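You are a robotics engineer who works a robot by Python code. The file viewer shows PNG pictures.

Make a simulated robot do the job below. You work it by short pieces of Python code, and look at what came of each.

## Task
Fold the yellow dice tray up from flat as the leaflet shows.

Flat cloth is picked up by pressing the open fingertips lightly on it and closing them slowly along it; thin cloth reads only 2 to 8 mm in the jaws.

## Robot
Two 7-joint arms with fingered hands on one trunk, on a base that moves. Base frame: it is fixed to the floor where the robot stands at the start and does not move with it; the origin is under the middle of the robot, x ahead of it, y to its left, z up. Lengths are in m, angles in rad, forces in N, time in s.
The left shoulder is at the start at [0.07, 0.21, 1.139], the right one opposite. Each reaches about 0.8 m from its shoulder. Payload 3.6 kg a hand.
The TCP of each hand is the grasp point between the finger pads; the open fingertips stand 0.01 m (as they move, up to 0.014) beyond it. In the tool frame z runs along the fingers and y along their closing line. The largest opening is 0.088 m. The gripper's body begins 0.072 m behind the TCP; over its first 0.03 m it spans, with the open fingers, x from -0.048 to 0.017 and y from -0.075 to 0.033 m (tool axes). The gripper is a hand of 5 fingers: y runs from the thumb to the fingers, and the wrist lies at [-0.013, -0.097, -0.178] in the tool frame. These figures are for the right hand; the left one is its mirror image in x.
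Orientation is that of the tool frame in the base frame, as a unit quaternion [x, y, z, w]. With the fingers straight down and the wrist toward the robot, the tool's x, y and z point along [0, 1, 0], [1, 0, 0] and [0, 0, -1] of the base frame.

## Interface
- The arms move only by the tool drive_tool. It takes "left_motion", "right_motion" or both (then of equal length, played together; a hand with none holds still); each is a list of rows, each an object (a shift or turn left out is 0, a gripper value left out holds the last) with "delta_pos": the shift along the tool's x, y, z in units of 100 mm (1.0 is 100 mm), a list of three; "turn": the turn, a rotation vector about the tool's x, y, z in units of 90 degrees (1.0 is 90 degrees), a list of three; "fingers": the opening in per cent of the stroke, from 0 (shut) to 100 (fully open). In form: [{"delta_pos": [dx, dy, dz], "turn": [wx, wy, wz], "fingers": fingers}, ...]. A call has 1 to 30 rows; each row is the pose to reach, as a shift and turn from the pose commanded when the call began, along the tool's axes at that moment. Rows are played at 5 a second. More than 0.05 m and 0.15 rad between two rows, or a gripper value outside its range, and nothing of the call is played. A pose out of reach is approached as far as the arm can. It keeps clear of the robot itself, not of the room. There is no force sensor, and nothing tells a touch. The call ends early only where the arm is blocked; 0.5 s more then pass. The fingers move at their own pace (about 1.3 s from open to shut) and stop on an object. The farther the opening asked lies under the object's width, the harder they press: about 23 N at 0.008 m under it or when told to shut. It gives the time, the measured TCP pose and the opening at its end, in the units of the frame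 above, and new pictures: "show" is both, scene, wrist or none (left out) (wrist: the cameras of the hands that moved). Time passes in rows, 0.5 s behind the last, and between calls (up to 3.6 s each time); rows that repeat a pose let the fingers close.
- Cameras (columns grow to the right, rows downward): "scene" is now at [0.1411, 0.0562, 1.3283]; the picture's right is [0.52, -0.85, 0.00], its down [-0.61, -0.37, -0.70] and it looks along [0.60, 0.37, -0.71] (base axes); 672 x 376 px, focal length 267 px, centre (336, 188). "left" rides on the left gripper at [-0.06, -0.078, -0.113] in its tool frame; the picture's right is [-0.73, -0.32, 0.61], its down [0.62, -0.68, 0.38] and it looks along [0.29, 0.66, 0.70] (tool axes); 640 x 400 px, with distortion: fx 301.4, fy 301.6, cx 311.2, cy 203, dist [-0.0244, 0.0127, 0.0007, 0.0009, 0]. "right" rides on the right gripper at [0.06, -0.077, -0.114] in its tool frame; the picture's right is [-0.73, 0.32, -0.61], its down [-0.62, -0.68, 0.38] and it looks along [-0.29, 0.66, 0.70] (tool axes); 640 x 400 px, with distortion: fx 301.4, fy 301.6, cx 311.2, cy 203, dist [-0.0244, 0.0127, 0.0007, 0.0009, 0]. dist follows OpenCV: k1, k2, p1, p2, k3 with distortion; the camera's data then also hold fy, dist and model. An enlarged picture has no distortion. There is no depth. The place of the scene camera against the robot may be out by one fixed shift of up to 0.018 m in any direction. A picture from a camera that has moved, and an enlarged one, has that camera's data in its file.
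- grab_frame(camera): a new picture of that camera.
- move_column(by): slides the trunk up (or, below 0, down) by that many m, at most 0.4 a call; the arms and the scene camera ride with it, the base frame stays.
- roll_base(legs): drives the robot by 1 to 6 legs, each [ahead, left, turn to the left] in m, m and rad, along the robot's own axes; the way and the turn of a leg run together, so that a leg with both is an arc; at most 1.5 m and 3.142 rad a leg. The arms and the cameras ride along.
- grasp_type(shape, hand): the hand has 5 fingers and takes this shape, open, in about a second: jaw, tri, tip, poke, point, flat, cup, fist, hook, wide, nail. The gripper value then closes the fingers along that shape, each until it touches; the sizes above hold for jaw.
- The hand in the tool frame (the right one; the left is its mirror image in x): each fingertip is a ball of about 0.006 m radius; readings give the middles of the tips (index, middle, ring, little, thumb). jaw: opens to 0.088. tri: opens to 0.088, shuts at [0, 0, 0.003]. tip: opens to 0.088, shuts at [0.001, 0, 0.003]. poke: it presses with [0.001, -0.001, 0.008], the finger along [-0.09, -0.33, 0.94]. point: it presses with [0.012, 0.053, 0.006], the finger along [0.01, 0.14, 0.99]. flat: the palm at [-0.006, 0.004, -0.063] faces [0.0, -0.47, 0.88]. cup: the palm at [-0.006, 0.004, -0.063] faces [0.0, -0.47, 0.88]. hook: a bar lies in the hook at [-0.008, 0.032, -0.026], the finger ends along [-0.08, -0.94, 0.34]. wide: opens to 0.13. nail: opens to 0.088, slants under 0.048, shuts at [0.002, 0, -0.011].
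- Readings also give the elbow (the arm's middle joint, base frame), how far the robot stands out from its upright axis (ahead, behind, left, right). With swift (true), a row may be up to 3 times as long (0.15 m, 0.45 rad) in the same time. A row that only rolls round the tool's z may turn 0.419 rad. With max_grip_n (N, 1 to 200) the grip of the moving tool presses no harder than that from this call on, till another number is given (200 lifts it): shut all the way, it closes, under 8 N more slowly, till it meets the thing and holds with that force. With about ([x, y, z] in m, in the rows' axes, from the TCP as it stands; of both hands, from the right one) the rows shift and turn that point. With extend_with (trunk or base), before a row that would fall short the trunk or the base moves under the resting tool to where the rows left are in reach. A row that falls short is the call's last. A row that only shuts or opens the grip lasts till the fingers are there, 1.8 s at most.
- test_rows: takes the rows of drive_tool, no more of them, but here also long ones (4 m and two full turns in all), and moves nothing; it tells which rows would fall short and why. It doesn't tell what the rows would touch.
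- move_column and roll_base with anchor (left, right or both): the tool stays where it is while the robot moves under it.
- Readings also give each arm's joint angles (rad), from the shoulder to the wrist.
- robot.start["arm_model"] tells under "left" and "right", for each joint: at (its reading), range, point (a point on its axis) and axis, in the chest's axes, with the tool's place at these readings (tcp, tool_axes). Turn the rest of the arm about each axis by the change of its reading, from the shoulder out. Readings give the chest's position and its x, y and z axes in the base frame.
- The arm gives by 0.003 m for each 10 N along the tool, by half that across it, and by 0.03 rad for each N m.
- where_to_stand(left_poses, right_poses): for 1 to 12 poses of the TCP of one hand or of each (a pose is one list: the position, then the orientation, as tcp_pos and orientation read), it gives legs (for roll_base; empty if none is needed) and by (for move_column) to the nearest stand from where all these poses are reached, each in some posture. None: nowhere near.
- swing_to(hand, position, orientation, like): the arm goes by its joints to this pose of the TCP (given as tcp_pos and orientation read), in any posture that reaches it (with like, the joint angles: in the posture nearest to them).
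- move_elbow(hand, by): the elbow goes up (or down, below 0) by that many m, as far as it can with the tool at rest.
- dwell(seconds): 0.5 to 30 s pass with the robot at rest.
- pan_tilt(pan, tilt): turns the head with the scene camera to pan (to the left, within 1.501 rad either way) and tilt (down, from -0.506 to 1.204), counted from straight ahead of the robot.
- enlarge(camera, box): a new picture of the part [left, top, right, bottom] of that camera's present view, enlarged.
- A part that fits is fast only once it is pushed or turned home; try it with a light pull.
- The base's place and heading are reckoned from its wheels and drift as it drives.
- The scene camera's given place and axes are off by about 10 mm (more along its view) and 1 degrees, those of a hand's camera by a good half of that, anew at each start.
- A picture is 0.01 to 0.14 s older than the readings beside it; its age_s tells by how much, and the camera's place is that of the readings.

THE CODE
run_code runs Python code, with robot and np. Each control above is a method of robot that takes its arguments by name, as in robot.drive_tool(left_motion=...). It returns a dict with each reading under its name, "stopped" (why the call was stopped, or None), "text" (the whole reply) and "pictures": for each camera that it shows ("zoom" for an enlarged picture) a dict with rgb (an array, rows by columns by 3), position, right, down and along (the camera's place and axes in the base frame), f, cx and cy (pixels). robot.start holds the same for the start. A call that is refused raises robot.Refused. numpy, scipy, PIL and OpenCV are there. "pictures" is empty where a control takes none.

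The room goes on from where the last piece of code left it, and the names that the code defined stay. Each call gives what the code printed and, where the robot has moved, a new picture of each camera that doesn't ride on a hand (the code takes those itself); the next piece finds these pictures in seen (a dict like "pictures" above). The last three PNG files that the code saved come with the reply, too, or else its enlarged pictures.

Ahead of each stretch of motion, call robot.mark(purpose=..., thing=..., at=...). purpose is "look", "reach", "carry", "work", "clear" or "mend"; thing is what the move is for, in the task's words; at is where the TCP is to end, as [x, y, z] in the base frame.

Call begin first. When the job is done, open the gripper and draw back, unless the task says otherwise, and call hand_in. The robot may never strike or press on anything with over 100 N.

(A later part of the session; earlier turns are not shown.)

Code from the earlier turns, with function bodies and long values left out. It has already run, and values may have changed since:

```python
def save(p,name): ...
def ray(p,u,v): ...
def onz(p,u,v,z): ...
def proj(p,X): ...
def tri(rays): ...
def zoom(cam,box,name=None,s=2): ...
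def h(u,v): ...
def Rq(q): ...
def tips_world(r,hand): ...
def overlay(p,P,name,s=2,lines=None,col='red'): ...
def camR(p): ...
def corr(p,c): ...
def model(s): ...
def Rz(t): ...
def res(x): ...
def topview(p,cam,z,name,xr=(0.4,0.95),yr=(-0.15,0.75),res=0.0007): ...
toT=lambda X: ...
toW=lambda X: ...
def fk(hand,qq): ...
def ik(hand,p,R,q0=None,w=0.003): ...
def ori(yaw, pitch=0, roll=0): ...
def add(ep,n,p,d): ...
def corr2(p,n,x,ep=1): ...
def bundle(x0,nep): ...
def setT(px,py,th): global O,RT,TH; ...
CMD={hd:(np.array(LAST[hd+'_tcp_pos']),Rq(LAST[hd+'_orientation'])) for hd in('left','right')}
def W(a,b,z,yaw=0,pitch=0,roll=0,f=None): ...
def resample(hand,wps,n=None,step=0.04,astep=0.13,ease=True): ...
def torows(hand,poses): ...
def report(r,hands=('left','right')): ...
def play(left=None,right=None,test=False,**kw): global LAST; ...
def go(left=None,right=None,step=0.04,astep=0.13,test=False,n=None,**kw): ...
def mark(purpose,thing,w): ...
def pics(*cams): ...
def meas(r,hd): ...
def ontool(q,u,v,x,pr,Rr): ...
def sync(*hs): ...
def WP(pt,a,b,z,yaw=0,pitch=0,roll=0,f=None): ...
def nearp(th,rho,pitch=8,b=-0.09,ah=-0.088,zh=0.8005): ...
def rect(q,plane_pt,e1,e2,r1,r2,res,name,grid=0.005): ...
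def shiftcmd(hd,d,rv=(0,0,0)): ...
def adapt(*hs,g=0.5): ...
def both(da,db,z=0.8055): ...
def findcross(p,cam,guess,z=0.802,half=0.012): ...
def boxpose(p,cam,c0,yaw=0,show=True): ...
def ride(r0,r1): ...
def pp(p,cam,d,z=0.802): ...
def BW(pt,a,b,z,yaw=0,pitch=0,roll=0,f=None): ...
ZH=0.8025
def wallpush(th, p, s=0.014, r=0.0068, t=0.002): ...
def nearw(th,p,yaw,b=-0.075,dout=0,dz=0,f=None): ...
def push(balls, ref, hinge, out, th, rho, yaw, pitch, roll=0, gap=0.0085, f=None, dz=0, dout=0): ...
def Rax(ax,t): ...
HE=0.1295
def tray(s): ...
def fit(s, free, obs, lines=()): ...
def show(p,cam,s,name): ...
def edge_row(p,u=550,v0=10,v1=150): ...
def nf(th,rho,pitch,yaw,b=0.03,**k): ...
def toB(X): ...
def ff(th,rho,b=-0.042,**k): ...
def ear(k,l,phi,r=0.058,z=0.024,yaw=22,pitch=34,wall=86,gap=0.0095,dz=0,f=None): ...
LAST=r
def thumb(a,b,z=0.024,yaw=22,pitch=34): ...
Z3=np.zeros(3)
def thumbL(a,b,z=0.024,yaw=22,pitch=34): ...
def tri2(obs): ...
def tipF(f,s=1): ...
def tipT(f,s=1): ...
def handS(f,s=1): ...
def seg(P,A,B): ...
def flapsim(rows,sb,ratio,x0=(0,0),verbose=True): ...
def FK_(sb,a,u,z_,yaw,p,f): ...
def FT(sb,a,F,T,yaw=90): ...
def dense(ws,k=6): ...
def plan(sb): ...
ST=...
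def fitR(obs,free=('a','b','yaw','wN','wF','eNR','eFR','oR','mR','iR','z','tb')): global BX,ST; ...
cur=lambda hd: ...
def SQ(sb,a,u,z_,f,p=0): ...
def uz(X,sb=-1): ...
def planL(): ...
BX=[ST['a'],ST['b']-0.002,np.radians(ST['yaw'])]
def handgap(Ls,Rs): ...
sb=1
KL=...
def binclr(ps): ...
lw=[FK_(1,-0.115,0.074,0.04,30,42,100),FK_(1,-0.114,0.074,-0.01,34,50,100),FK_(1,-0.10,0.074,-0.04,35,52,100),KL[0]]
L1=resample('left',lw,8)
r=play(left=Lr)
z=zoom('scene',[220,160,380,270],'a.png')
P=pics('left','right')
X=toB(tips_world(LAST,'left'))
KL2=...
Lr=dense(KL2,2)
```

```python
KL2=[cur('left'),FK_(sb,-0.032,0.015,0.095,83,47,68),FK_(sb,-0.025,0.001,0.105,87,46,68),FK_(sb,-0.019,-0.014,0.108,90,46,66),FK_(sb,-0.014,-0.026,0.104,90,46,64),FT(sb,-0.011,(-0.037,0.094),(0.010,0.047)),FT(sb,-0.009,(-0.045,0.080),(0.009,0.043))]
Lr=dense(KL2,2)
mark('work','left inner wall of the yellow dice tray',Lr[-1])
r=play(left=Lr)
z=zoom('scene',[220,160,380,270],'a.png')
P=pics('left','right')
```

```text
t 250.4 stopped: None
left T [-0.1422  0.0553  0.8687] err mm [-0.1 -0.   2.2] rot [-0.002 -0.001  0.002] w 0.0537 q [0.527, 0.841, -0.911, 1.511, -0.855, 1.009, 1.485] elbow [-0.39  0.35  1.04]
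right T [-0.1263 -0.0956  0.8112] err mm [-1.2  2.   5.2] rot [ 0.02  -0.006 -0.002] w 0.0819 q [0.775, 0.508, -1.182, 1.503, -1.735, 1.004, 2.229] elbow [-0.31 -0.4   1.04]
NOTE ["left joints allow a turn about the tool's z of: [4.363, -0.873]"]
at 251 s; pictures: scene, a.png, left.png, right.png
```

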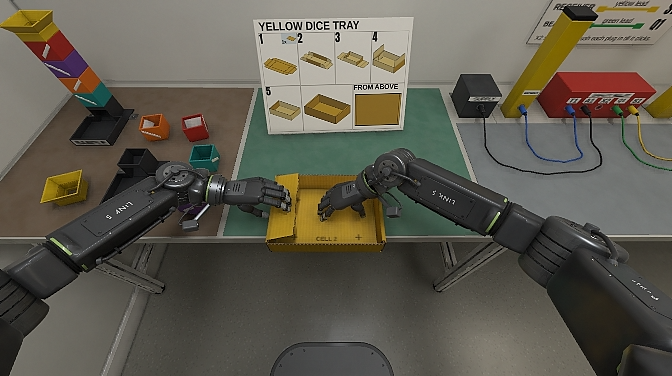

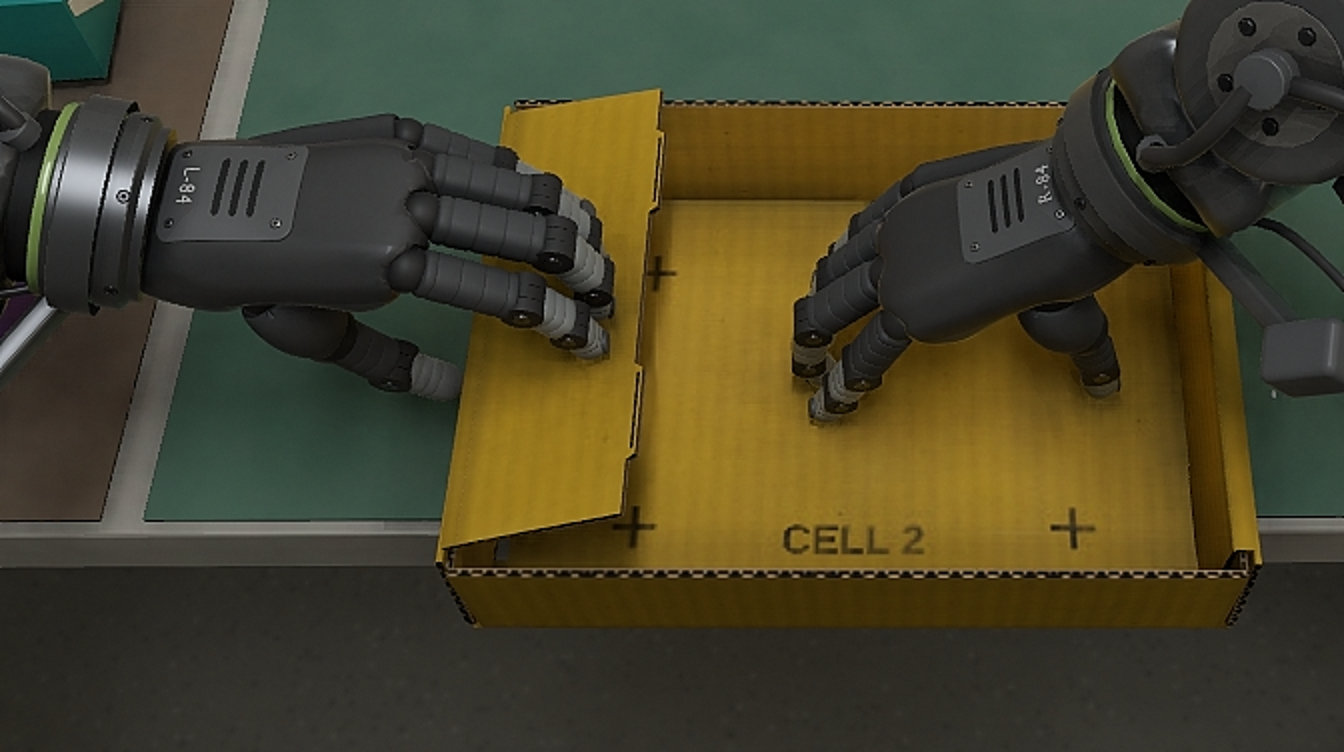

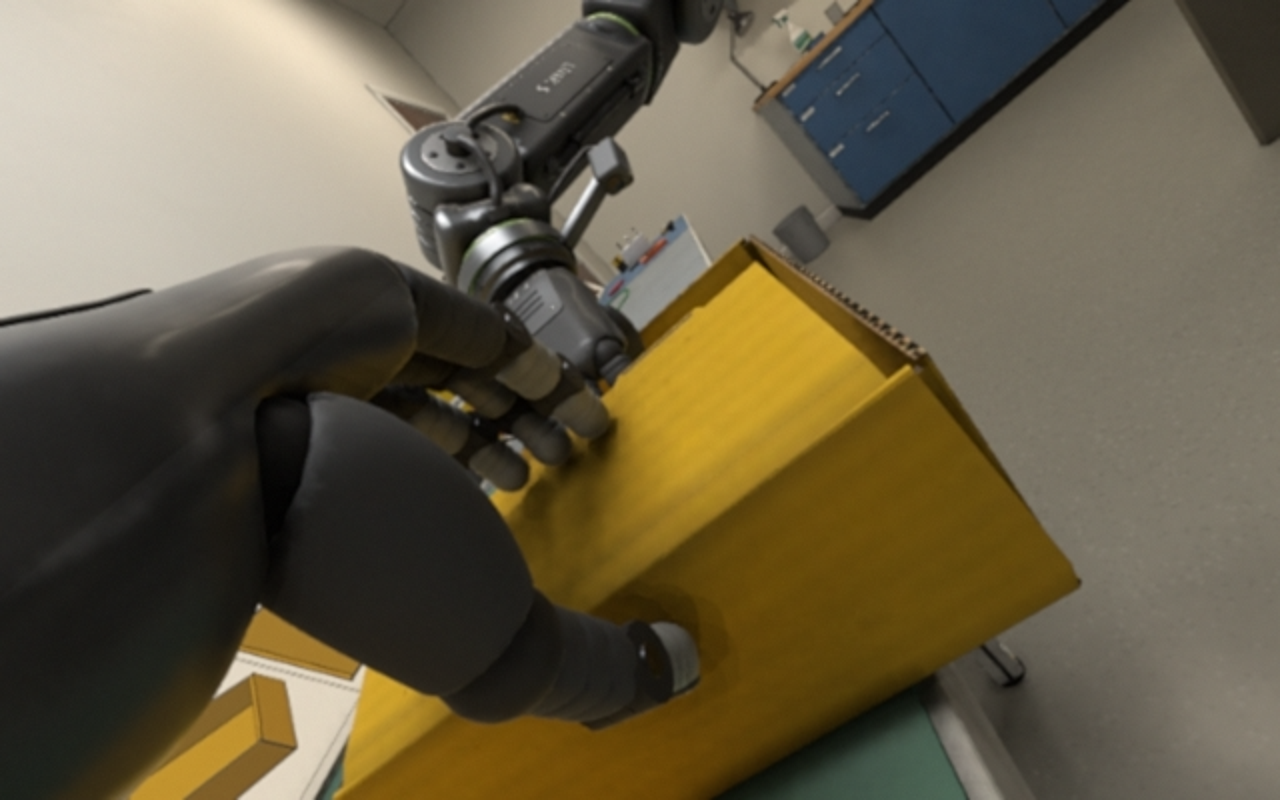

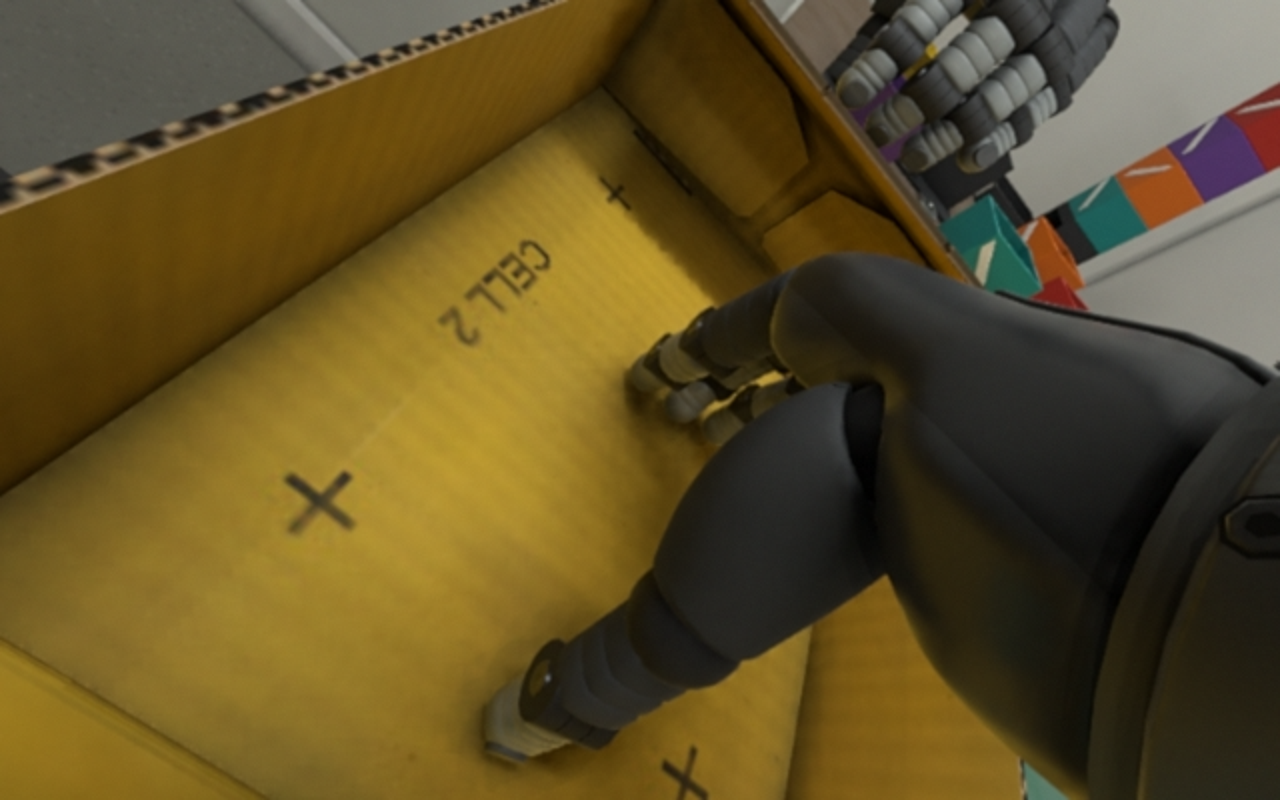

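```python
ST.update(oL=88,mL=40,iL=40)
fitR([(z,'scene',{'cNL':(633,527),'cNR':(1073,528),'wNR':(1251,575),'wNL':(449,574),'wFL':(517,103),'oNL':(439,565),'eFL':(660,90),'eNL':(620,514),'oFL':(508,106)}),(P['right'],'right',{'cNL':(615,193),'cNR':(320,502),'cFR':(686,777),'tFL':(832,190),'tNL':(807,158)}),(P['left'],'left',{'bNL':(1080,584),'oNL':(911,367),'eNL':(756,263),'wNL':(922,354)})],free=('a','b','yaw','wN','wF','eNL','eFL','z','oL','mL','iL'))
X=toB(tips_world(LAST,'left'));print(np.c_[X[:,0],X[:,1]-HE,X[:,2]-ZH].round(4))
K7=[cur('left'),FT(sb,-0.006,(-0.048,0.061),(0.008,0.039)),FT(sb,-0.004,(-0.045,0.042),(0.0075,0.033)),FT(sb,-0.002,(-0.040,0.027),(0.0075,0.026)),FT(sb,-0.002,(-0.035,0.017),(0.007,0.019))]
print([round(k[2]) for k in K7])
Lr=dense(K7[:4],2)+[K7[4]]+[SQ(1,-0.011,-0.012,0.0142,26,-5),SQ(1,-0.011,-0.0095,0.014,14,-4),SQ(1,-0.011,-0.007,0.0145,2,-1),SQ(1,-0.011,-0.005,0.015,0,2),SQ(1,-0.011,-0.0035,0.0155,0,4)]
print(handgap(Lr,[cur('right')]*30))
t_=play(left=Lr,test=True)
```

```text
{'a': -0.1246, 'b': -0.0574, 'yaw': -0.2, 'wN': 85.8, 'wF': 86.7, 'eNL': 91.7, 'eFL': 89.3, 'z': 0.8005, 'oL': 92.6, 'mL': 66.9, 'iL': -0.0} rms mm 0.81 max 2.3
[[-0.0229 -0.0458  0.0807]
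 [-0.0087 -0.0454  0.082 ]
 [ 0.0046 -0.0446  0.0847]
 [ 0.0171 -0.0392  0.0955]
 [-0.0173  0.0092  0.0461]]
[60, 54, 46, 40, 33]
[64, 60, 57, 54, 53, 51, 49, 52, 57, 64, 68, 70]
every row is in reach
left fingertips at the last pose, as now bent (base frame): [[0.507, 0.288, 0.816], [0.52, 0.291, 0.818], [0.534, 0.293, 0.821], [0.546, 0.295, 0.832], [0.497, 0.352, 0.814]]
at 253 s; pictures: scene
```

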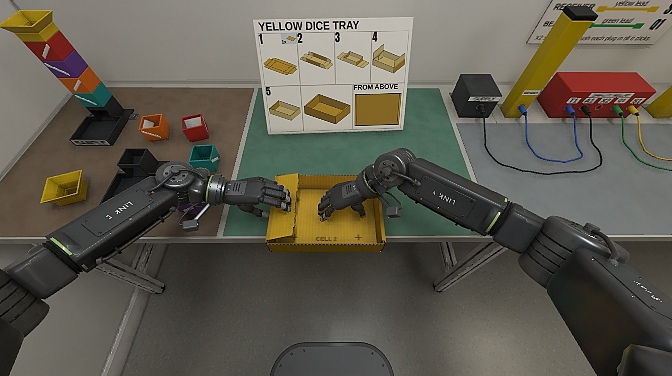

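```python
Lr=dense(K7[:4],2)+[K7[4]]+[SQ(1,-0.011,-0.013,0.0148,30,-5),SQ(1,-0.011,-0.0115,0.0138,21,-5),SQ(1,-0.011,-0.009,0.014,10,-3),SQ(1,-0.011,-0.007,0.0145,0,-1),SQ(1,-0.011,-0.005,0.015,0,2),SQ(1,-0.011,-0.0035,0.0155,0,4)]
mark('work','left inner wall and tabs of the yellow dice tray',Lr[-1])
r=play(left=Lr)
z=zoom('scene',[250,165,340,260],'a.png')
z2=zoom('right',[270,0,450,150],'b.png')
P=pics('left')
X=toB(tips_world(LAST,'left'));print(np.c_[X[:,0],X[:,1]-HE,X[:,2]-ZH].round(4));print(LAST['left_fingertips'])
```

```text
t 256.6 stopped: None
left T [-0.1351  0.0671  0.8192] err mm [ 0.1 -1.5  1.2] rot [ 0.011 -0.006 -0.003] w 0.0231 q [0.796, 0.834, -1.243, 1.618, -1.452, 0.908, 2.028] elbow [-0.34  0.35  1.08]
right T [-0.1262 -0.0953  0.811 ] err mm [-1.   2.4  5. ] rot [ 0.016 -0.005 -0.006] w 0.0823 q [0.775, 0.506, -1.183, 1.504, -1.738, 1.005, 2.234] elbow [-0.31 -0.4   1.03]
NOTE ["left joints allow a turn about the tool's z of: [4.538, -0.524]"]
[[-0.0155 -0.0236  0.0147]
 [-0.0024 -0.0238  0.0145]
 [ 0.0118 -0.0232  0.0177]
 [ 0.0255 -0.0192  0.0283]
 [-0.0118  0.0077  0.015 ]]
[[-0.0045, 0.0184, 0.0031], [0.0086, 0.0186, 0.0033], [0.0228, 0.0181, 0.0002], [0.0365, 0.0147, -0.0106], [-0.0009, -0.0128, 0.0009]]
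at 258 s; pictures: scene, a.png, b.png, left.png
```

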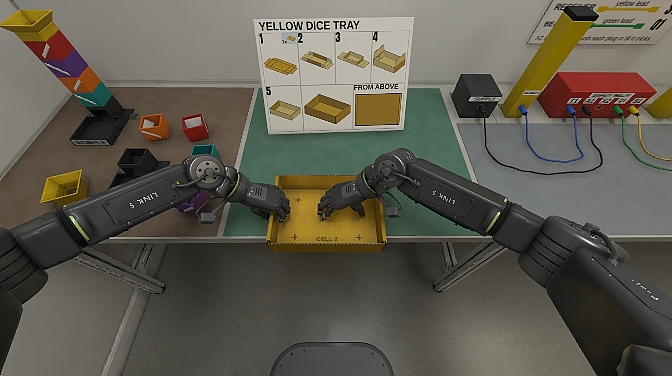

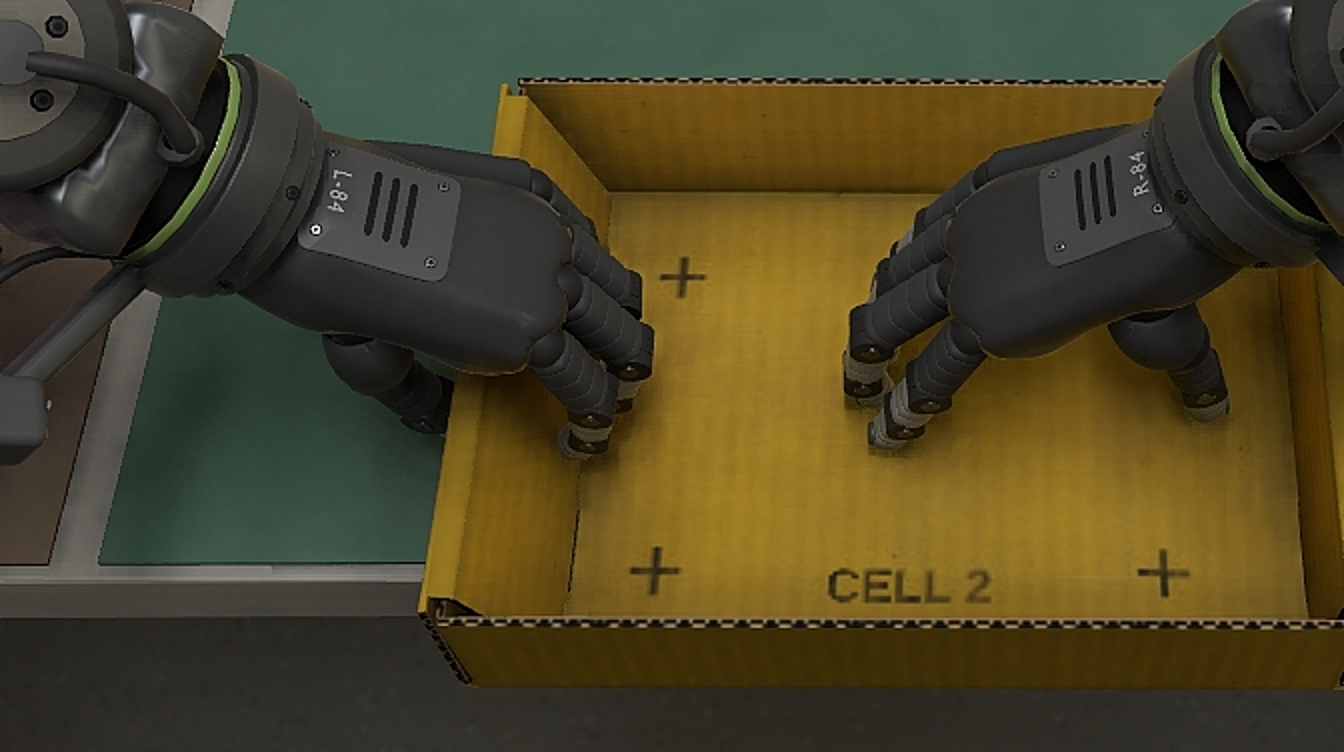

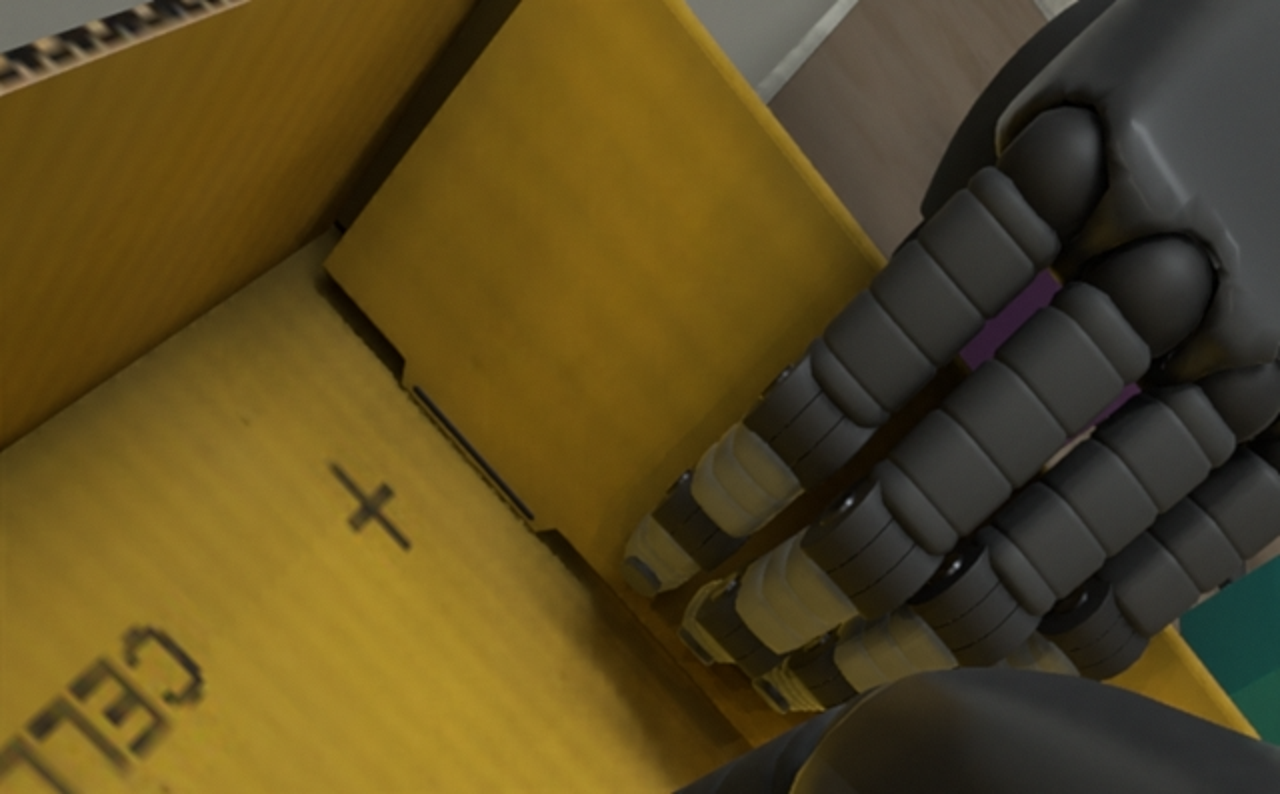

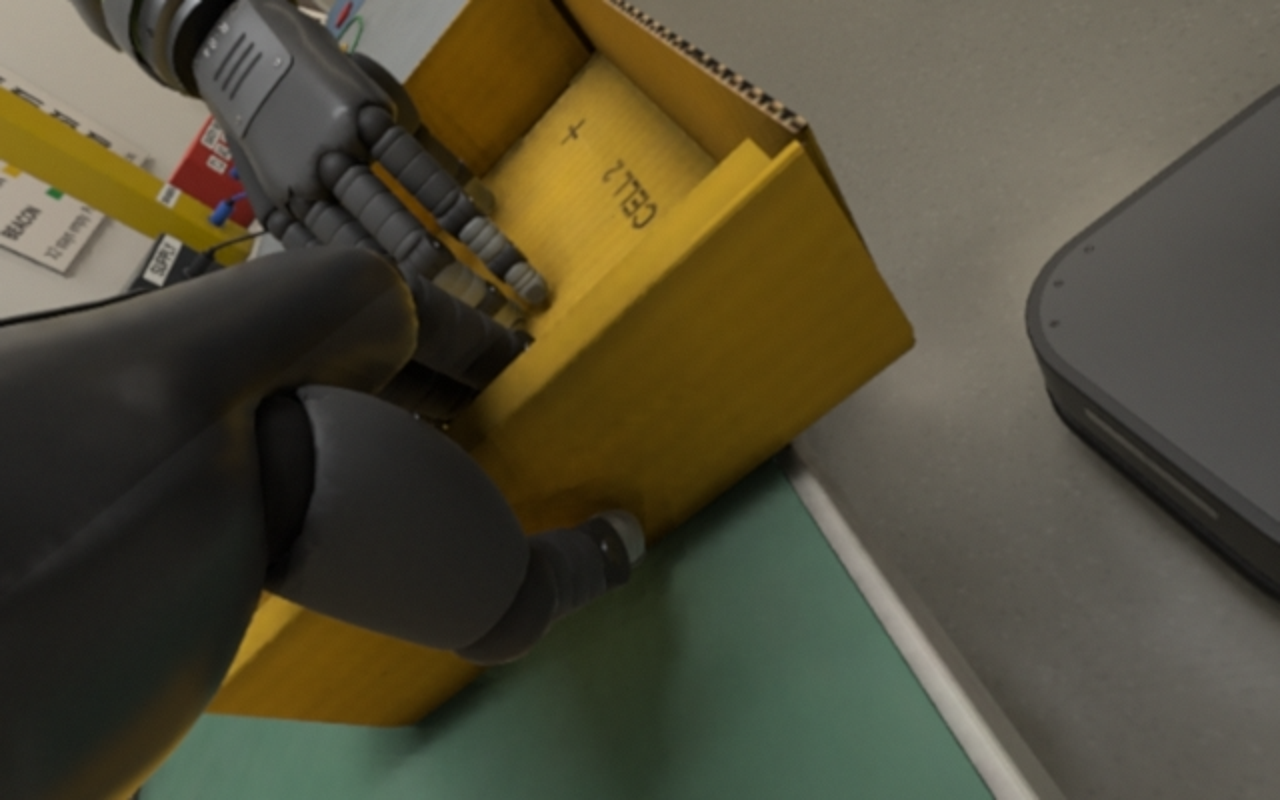

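```python
Lr=[SQ(1,-0.011,-0.003,0.0168,0,8),SQ(1,-0.011,-0.0022,0.018,0,12),SQ(1,-0.011,-0.0018,0.0188,0,15)]
mark('work','left inner wall and tabs of the yellow dice tray',Lr[-1])
r=play(left=Lr)
z=zoom('scene',[250,165,340,260],'a.png')
z2=zoom('right',[270,0,450,150],'b.png')
P=pics('left')
X=toB(tips_world(LAST,'left'));print(np.c_[X[:,0],X[:,1]-HE,X[:,2]-ZH].round(4));print(LAST['left_fingertips'])
```

```text
t 259.1 stopped: None
left T [-0.1351  0.0702  0.8198] err mm [ 0.1 -0.  -1.5] rot [ 0.012 -0.    -0.003] w 0.01 q [0.688, 0.841, -1.129, 1.529, -1.197, 0.913, 1.749] elbow [-0.36  0.35  1.06]
right T [-0.1251 -0.0973  0.8119] err mm [0.1 0.4 5.9] rot [ 0.022 -0.004 -0.004] w 0.0834 q [0.773, 0.508, -1.182, 1.506, -1.735, 1.004, 2.229] elbow [-0.31 -0.41  1.04]
NOTE ["left joints allow a turn about the tool's z of: [4.363, -0.524]"]
[[-0.0168 -0.012   0.017 ]
 [-0.0025 -0.0142  0.0166]
 [ 0.0113 -0.0129  0.0198]
 [ 0.0246 -0.0119  0.0294]
 [-0.0118  0.0038  0.0149]]
[[-0.0059, 0.0098, 0.0028], [0.0085, 0.0118, 0.0037], [0.0223, 0.0113, 0.0003], [0.0356, 0.0126, -0.0093], [-0.0009, -0.0061, 0.0009]]
at 259 s; pictures: scene, a.png, b.png, left.png
```

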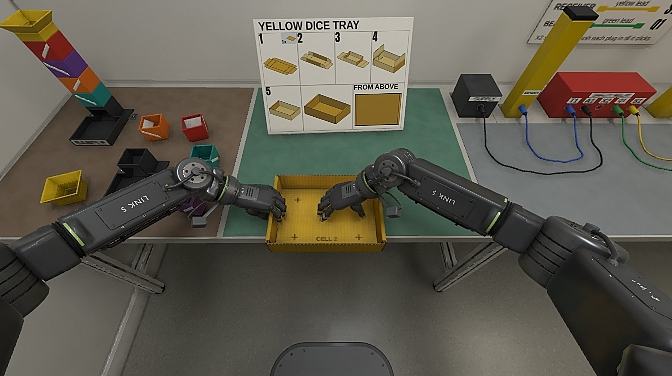

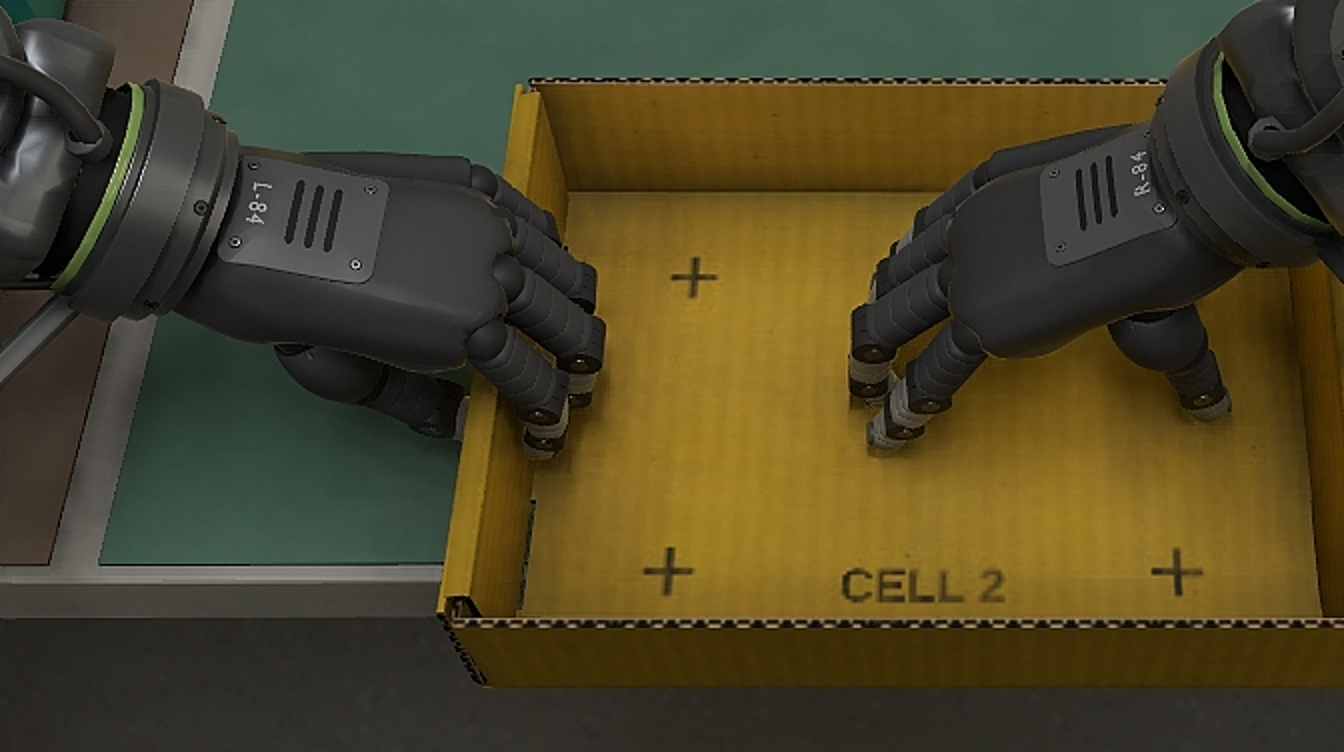

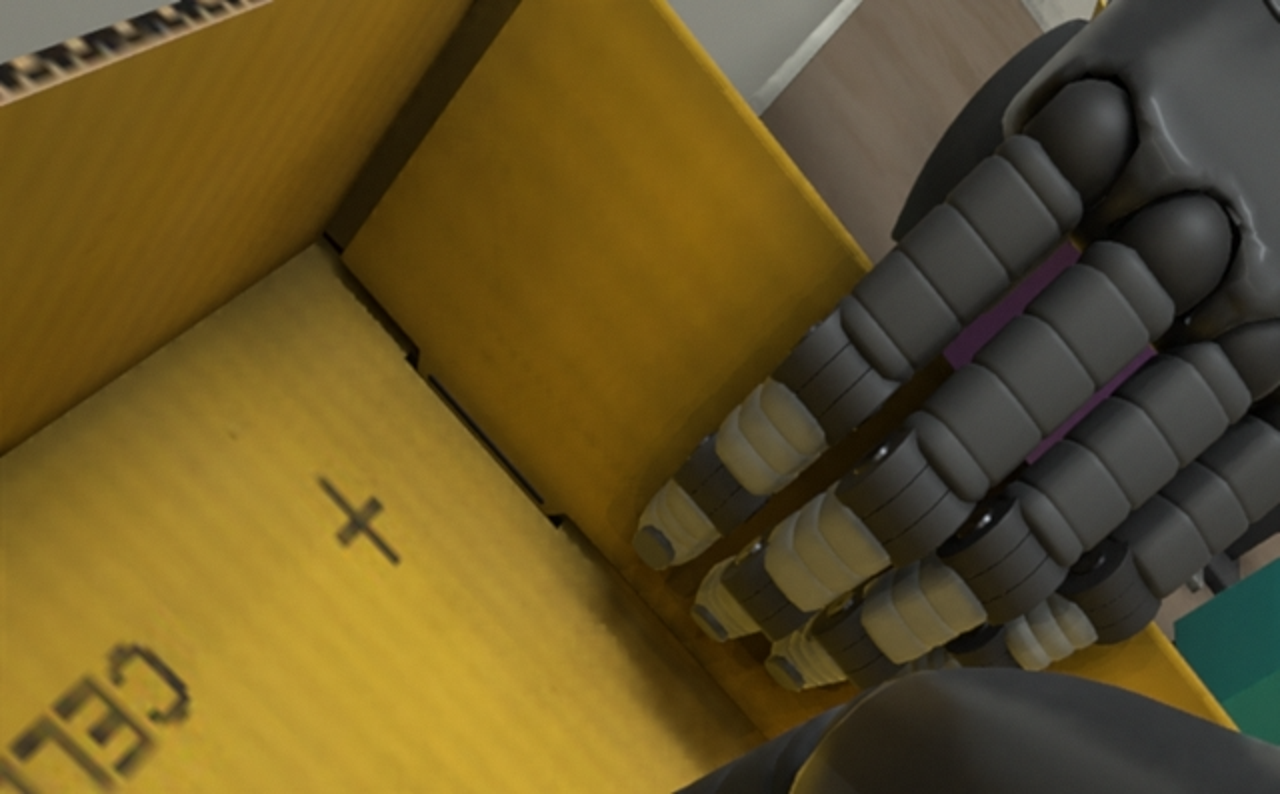

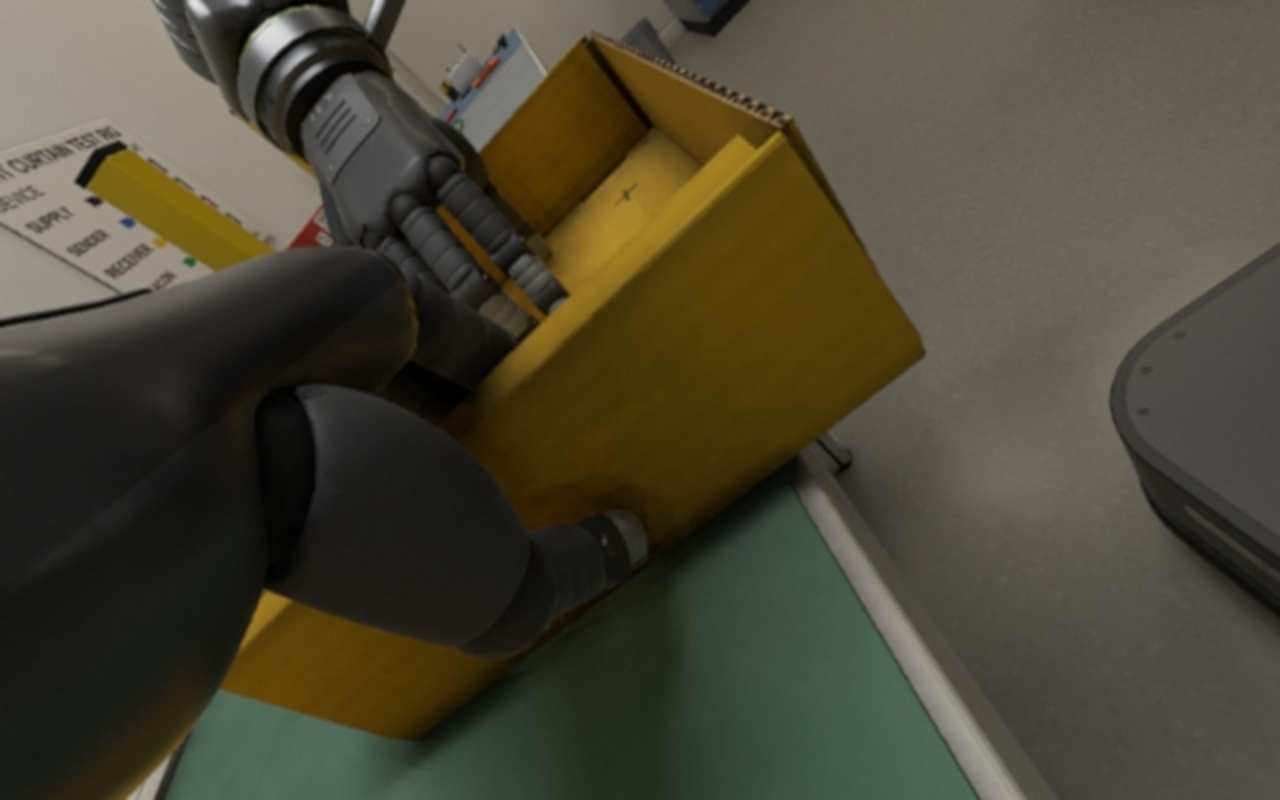

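```python
Lr=[SQ(1,-0.011,-0.003,0.016,0,9),SQ(1,-0.011,-0.004,0.0128,0,3),SQ(1,-0.011,-0.0045,0.0098,0,-2)]
mark('work','left tabs of the yellow dice tray',Lr[-1])
r=play(left=Lr)
z=zoom('scene',[250,165,400,265],'a.png')
z2=zoom('right',[295,35,385,110],'b.png')
z3=zoom('left',[330,30,440,110],'c.png')
X=toB(tips_world(LAST,'left'));print(np.c_[X[:,0],X[:,1]-HE,X[:,2]-ZH].round(4))
```

```text
t 260.4 stopped: None
left T [-0.1357  0.0689  0.8182] err mm [-0.5  1.3  5.9] rot [ 0.003 -0.006  0.001] w 0.0104 q [0.846, 0.815, -1.299, 1.637, -1.567, 0.93, 2.154] elbow [-0.34  0.34  1.08]
right T [-0.1256 -0.0973  0.8115] err mm [-0.4  0.4  5.5] rot [ 0.02  -0.006 -0.004] w 0.0815 q [0.775, 0.504, -1.183, 1.499, -1.735, 1.004, 2.227] elbow [-0.31 -0.41  1.03]
NOTE ["left joints allow a turn about the tool's z of: [4.712, -0.524]"]
[[-0.0174 -0.0124  0.0134]
 [-0.0023 -0.0122  0.0138]
 [ 0.0109 -0.0127  0.0167]
 [ 0.0237 -0.0144  0.0264]
 [-0.0131  0.0033  0.0144]]
at 261 s; pictures: scene, a.png, b.png, c.png
```

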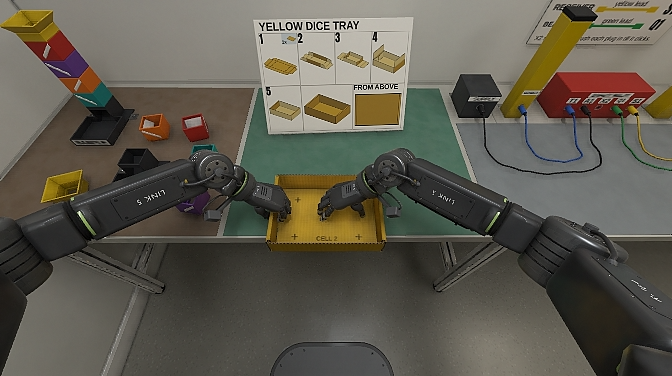

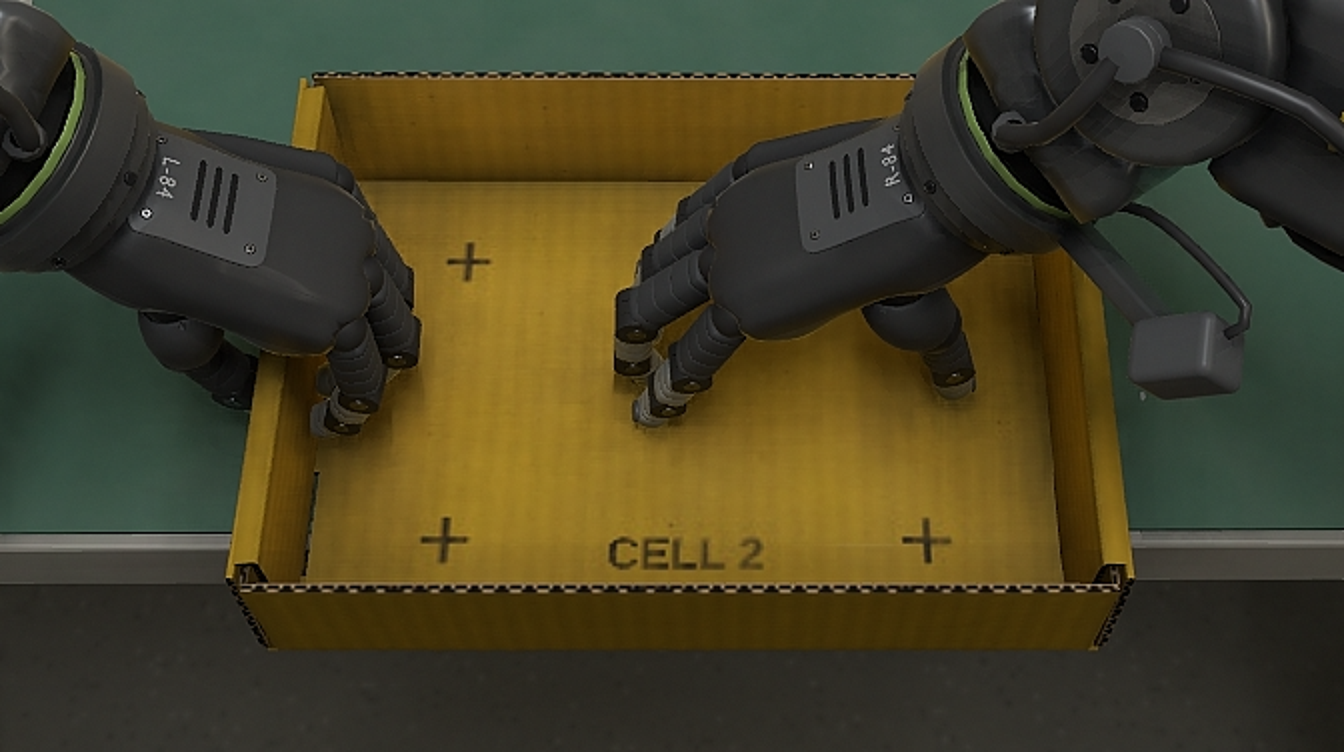

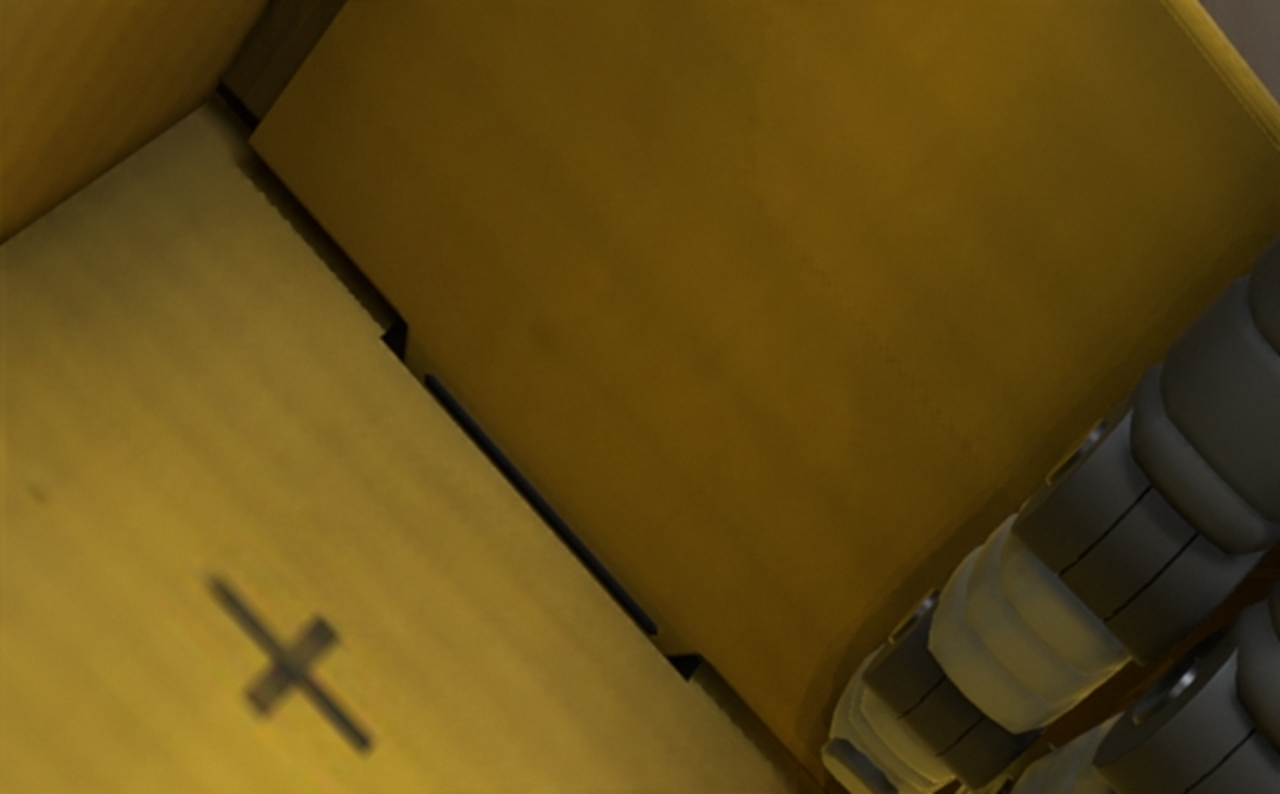

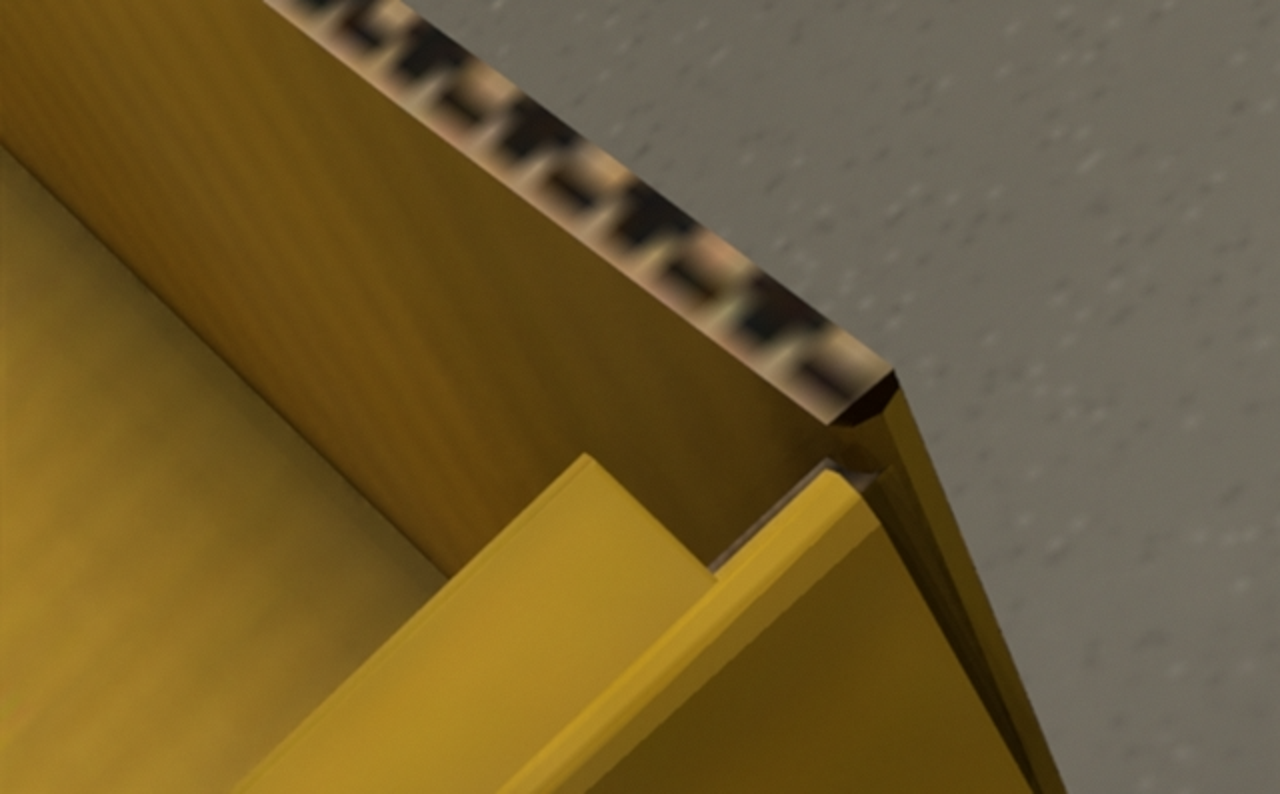

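```python
BX0=list(BX);BX1=[-0.035,-0.045,0.0]
Lr=[SQ(1,-0.011,-0.0045,0.0125,0,-1),SQ(1,-0.011,-0.0045,0.0145,0,0),SQ(1,-0.011,-0.0045,0.015,0,0),SQ(1,-0.011,-0.0045,0.015,0,0)]
r0=[BW(Z3,-0.002,-0.04,0.815,90,0),BW(Z3,-0.002,-0.04,0.842,90,0),BW(Z3,-0.002,-0.043,0.876,89,2),BW(Z3,-0.002,-0.06,0.902,87,4)]
rend=W(-0.10,-0.23,0.925,78,8)
for t in(0.07,0.24,0.44,0.64,0.82,0.95,1.0):
    BX=[BX0[i]+t*(BX1[i]-BX0[i]) for i in range(3)];Lr.append(SQ(1,-0.011,-0.0045,0.015,0,0))
BX=BX1
sv=CMD['right'];CMD['right']=r0[-1][:2];r1=resample('right',[W(-0.115,-0.16,0.92,83,6),rend],7);CMD['right']=sv
Rr=r0+r1
mark('carry','yellow dice tray',Lr[-1])
t_=play(left=Lr,right=Rr,test=True)
if 'every row' in t_['text']:
    r=play(left=Lr,right=Rr)
    z=zoom('scene',[240,130,410,240],'a.png')
    P=pics('left','right')
```

```text
every row is in reach
left fingertips at the last pose, as now bent (base frame): [[0.588, 0.342, 0.816], [0.6, 0.344, 0.816], [0.613, 0.347, 0.819], [0.626, 0.35, 0.829], [0.586, 0.358, 0.817]]
right fingertips at the last pose, as now bent (base frame): [[0.599, 0.087, 0.931], [0.613, 0.088, 0.93], [0.627, 0.088, 0.933], [0.64, 0.083, 0.949], [0.606, -0.012, 0.918]]
t 264.7 stopped: None
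left T [-0.0467  0.0785  0.8198] err mm [-0.7 -1.5  2.3] rot [ 0.004 -0.    -0.   ] w 0.0079 q [0.937, 0.614, -1.225, 1.182, -1.398, 1.07, 1.868] elbow [-0.29  0.29  1.08]
right T [-0.1    -0.2291  0.9276] err mm [0.  0.9 2.6] rot [0.005 0.002 0.001] w 0.0818 q [0.754, 0.923, -0.916, 1.761, -1.47, 1.026, 2.3] elbow [-0.36 -0.51  1.09]
NOTE ["left joints allow a turn about the tool's z of: [0.524, -0.698]", "right joints allow a turn about the tool's z of: [0.349, -5.585]"]
at 266 s; pictures: scene, a.png, left.png, right.png
```

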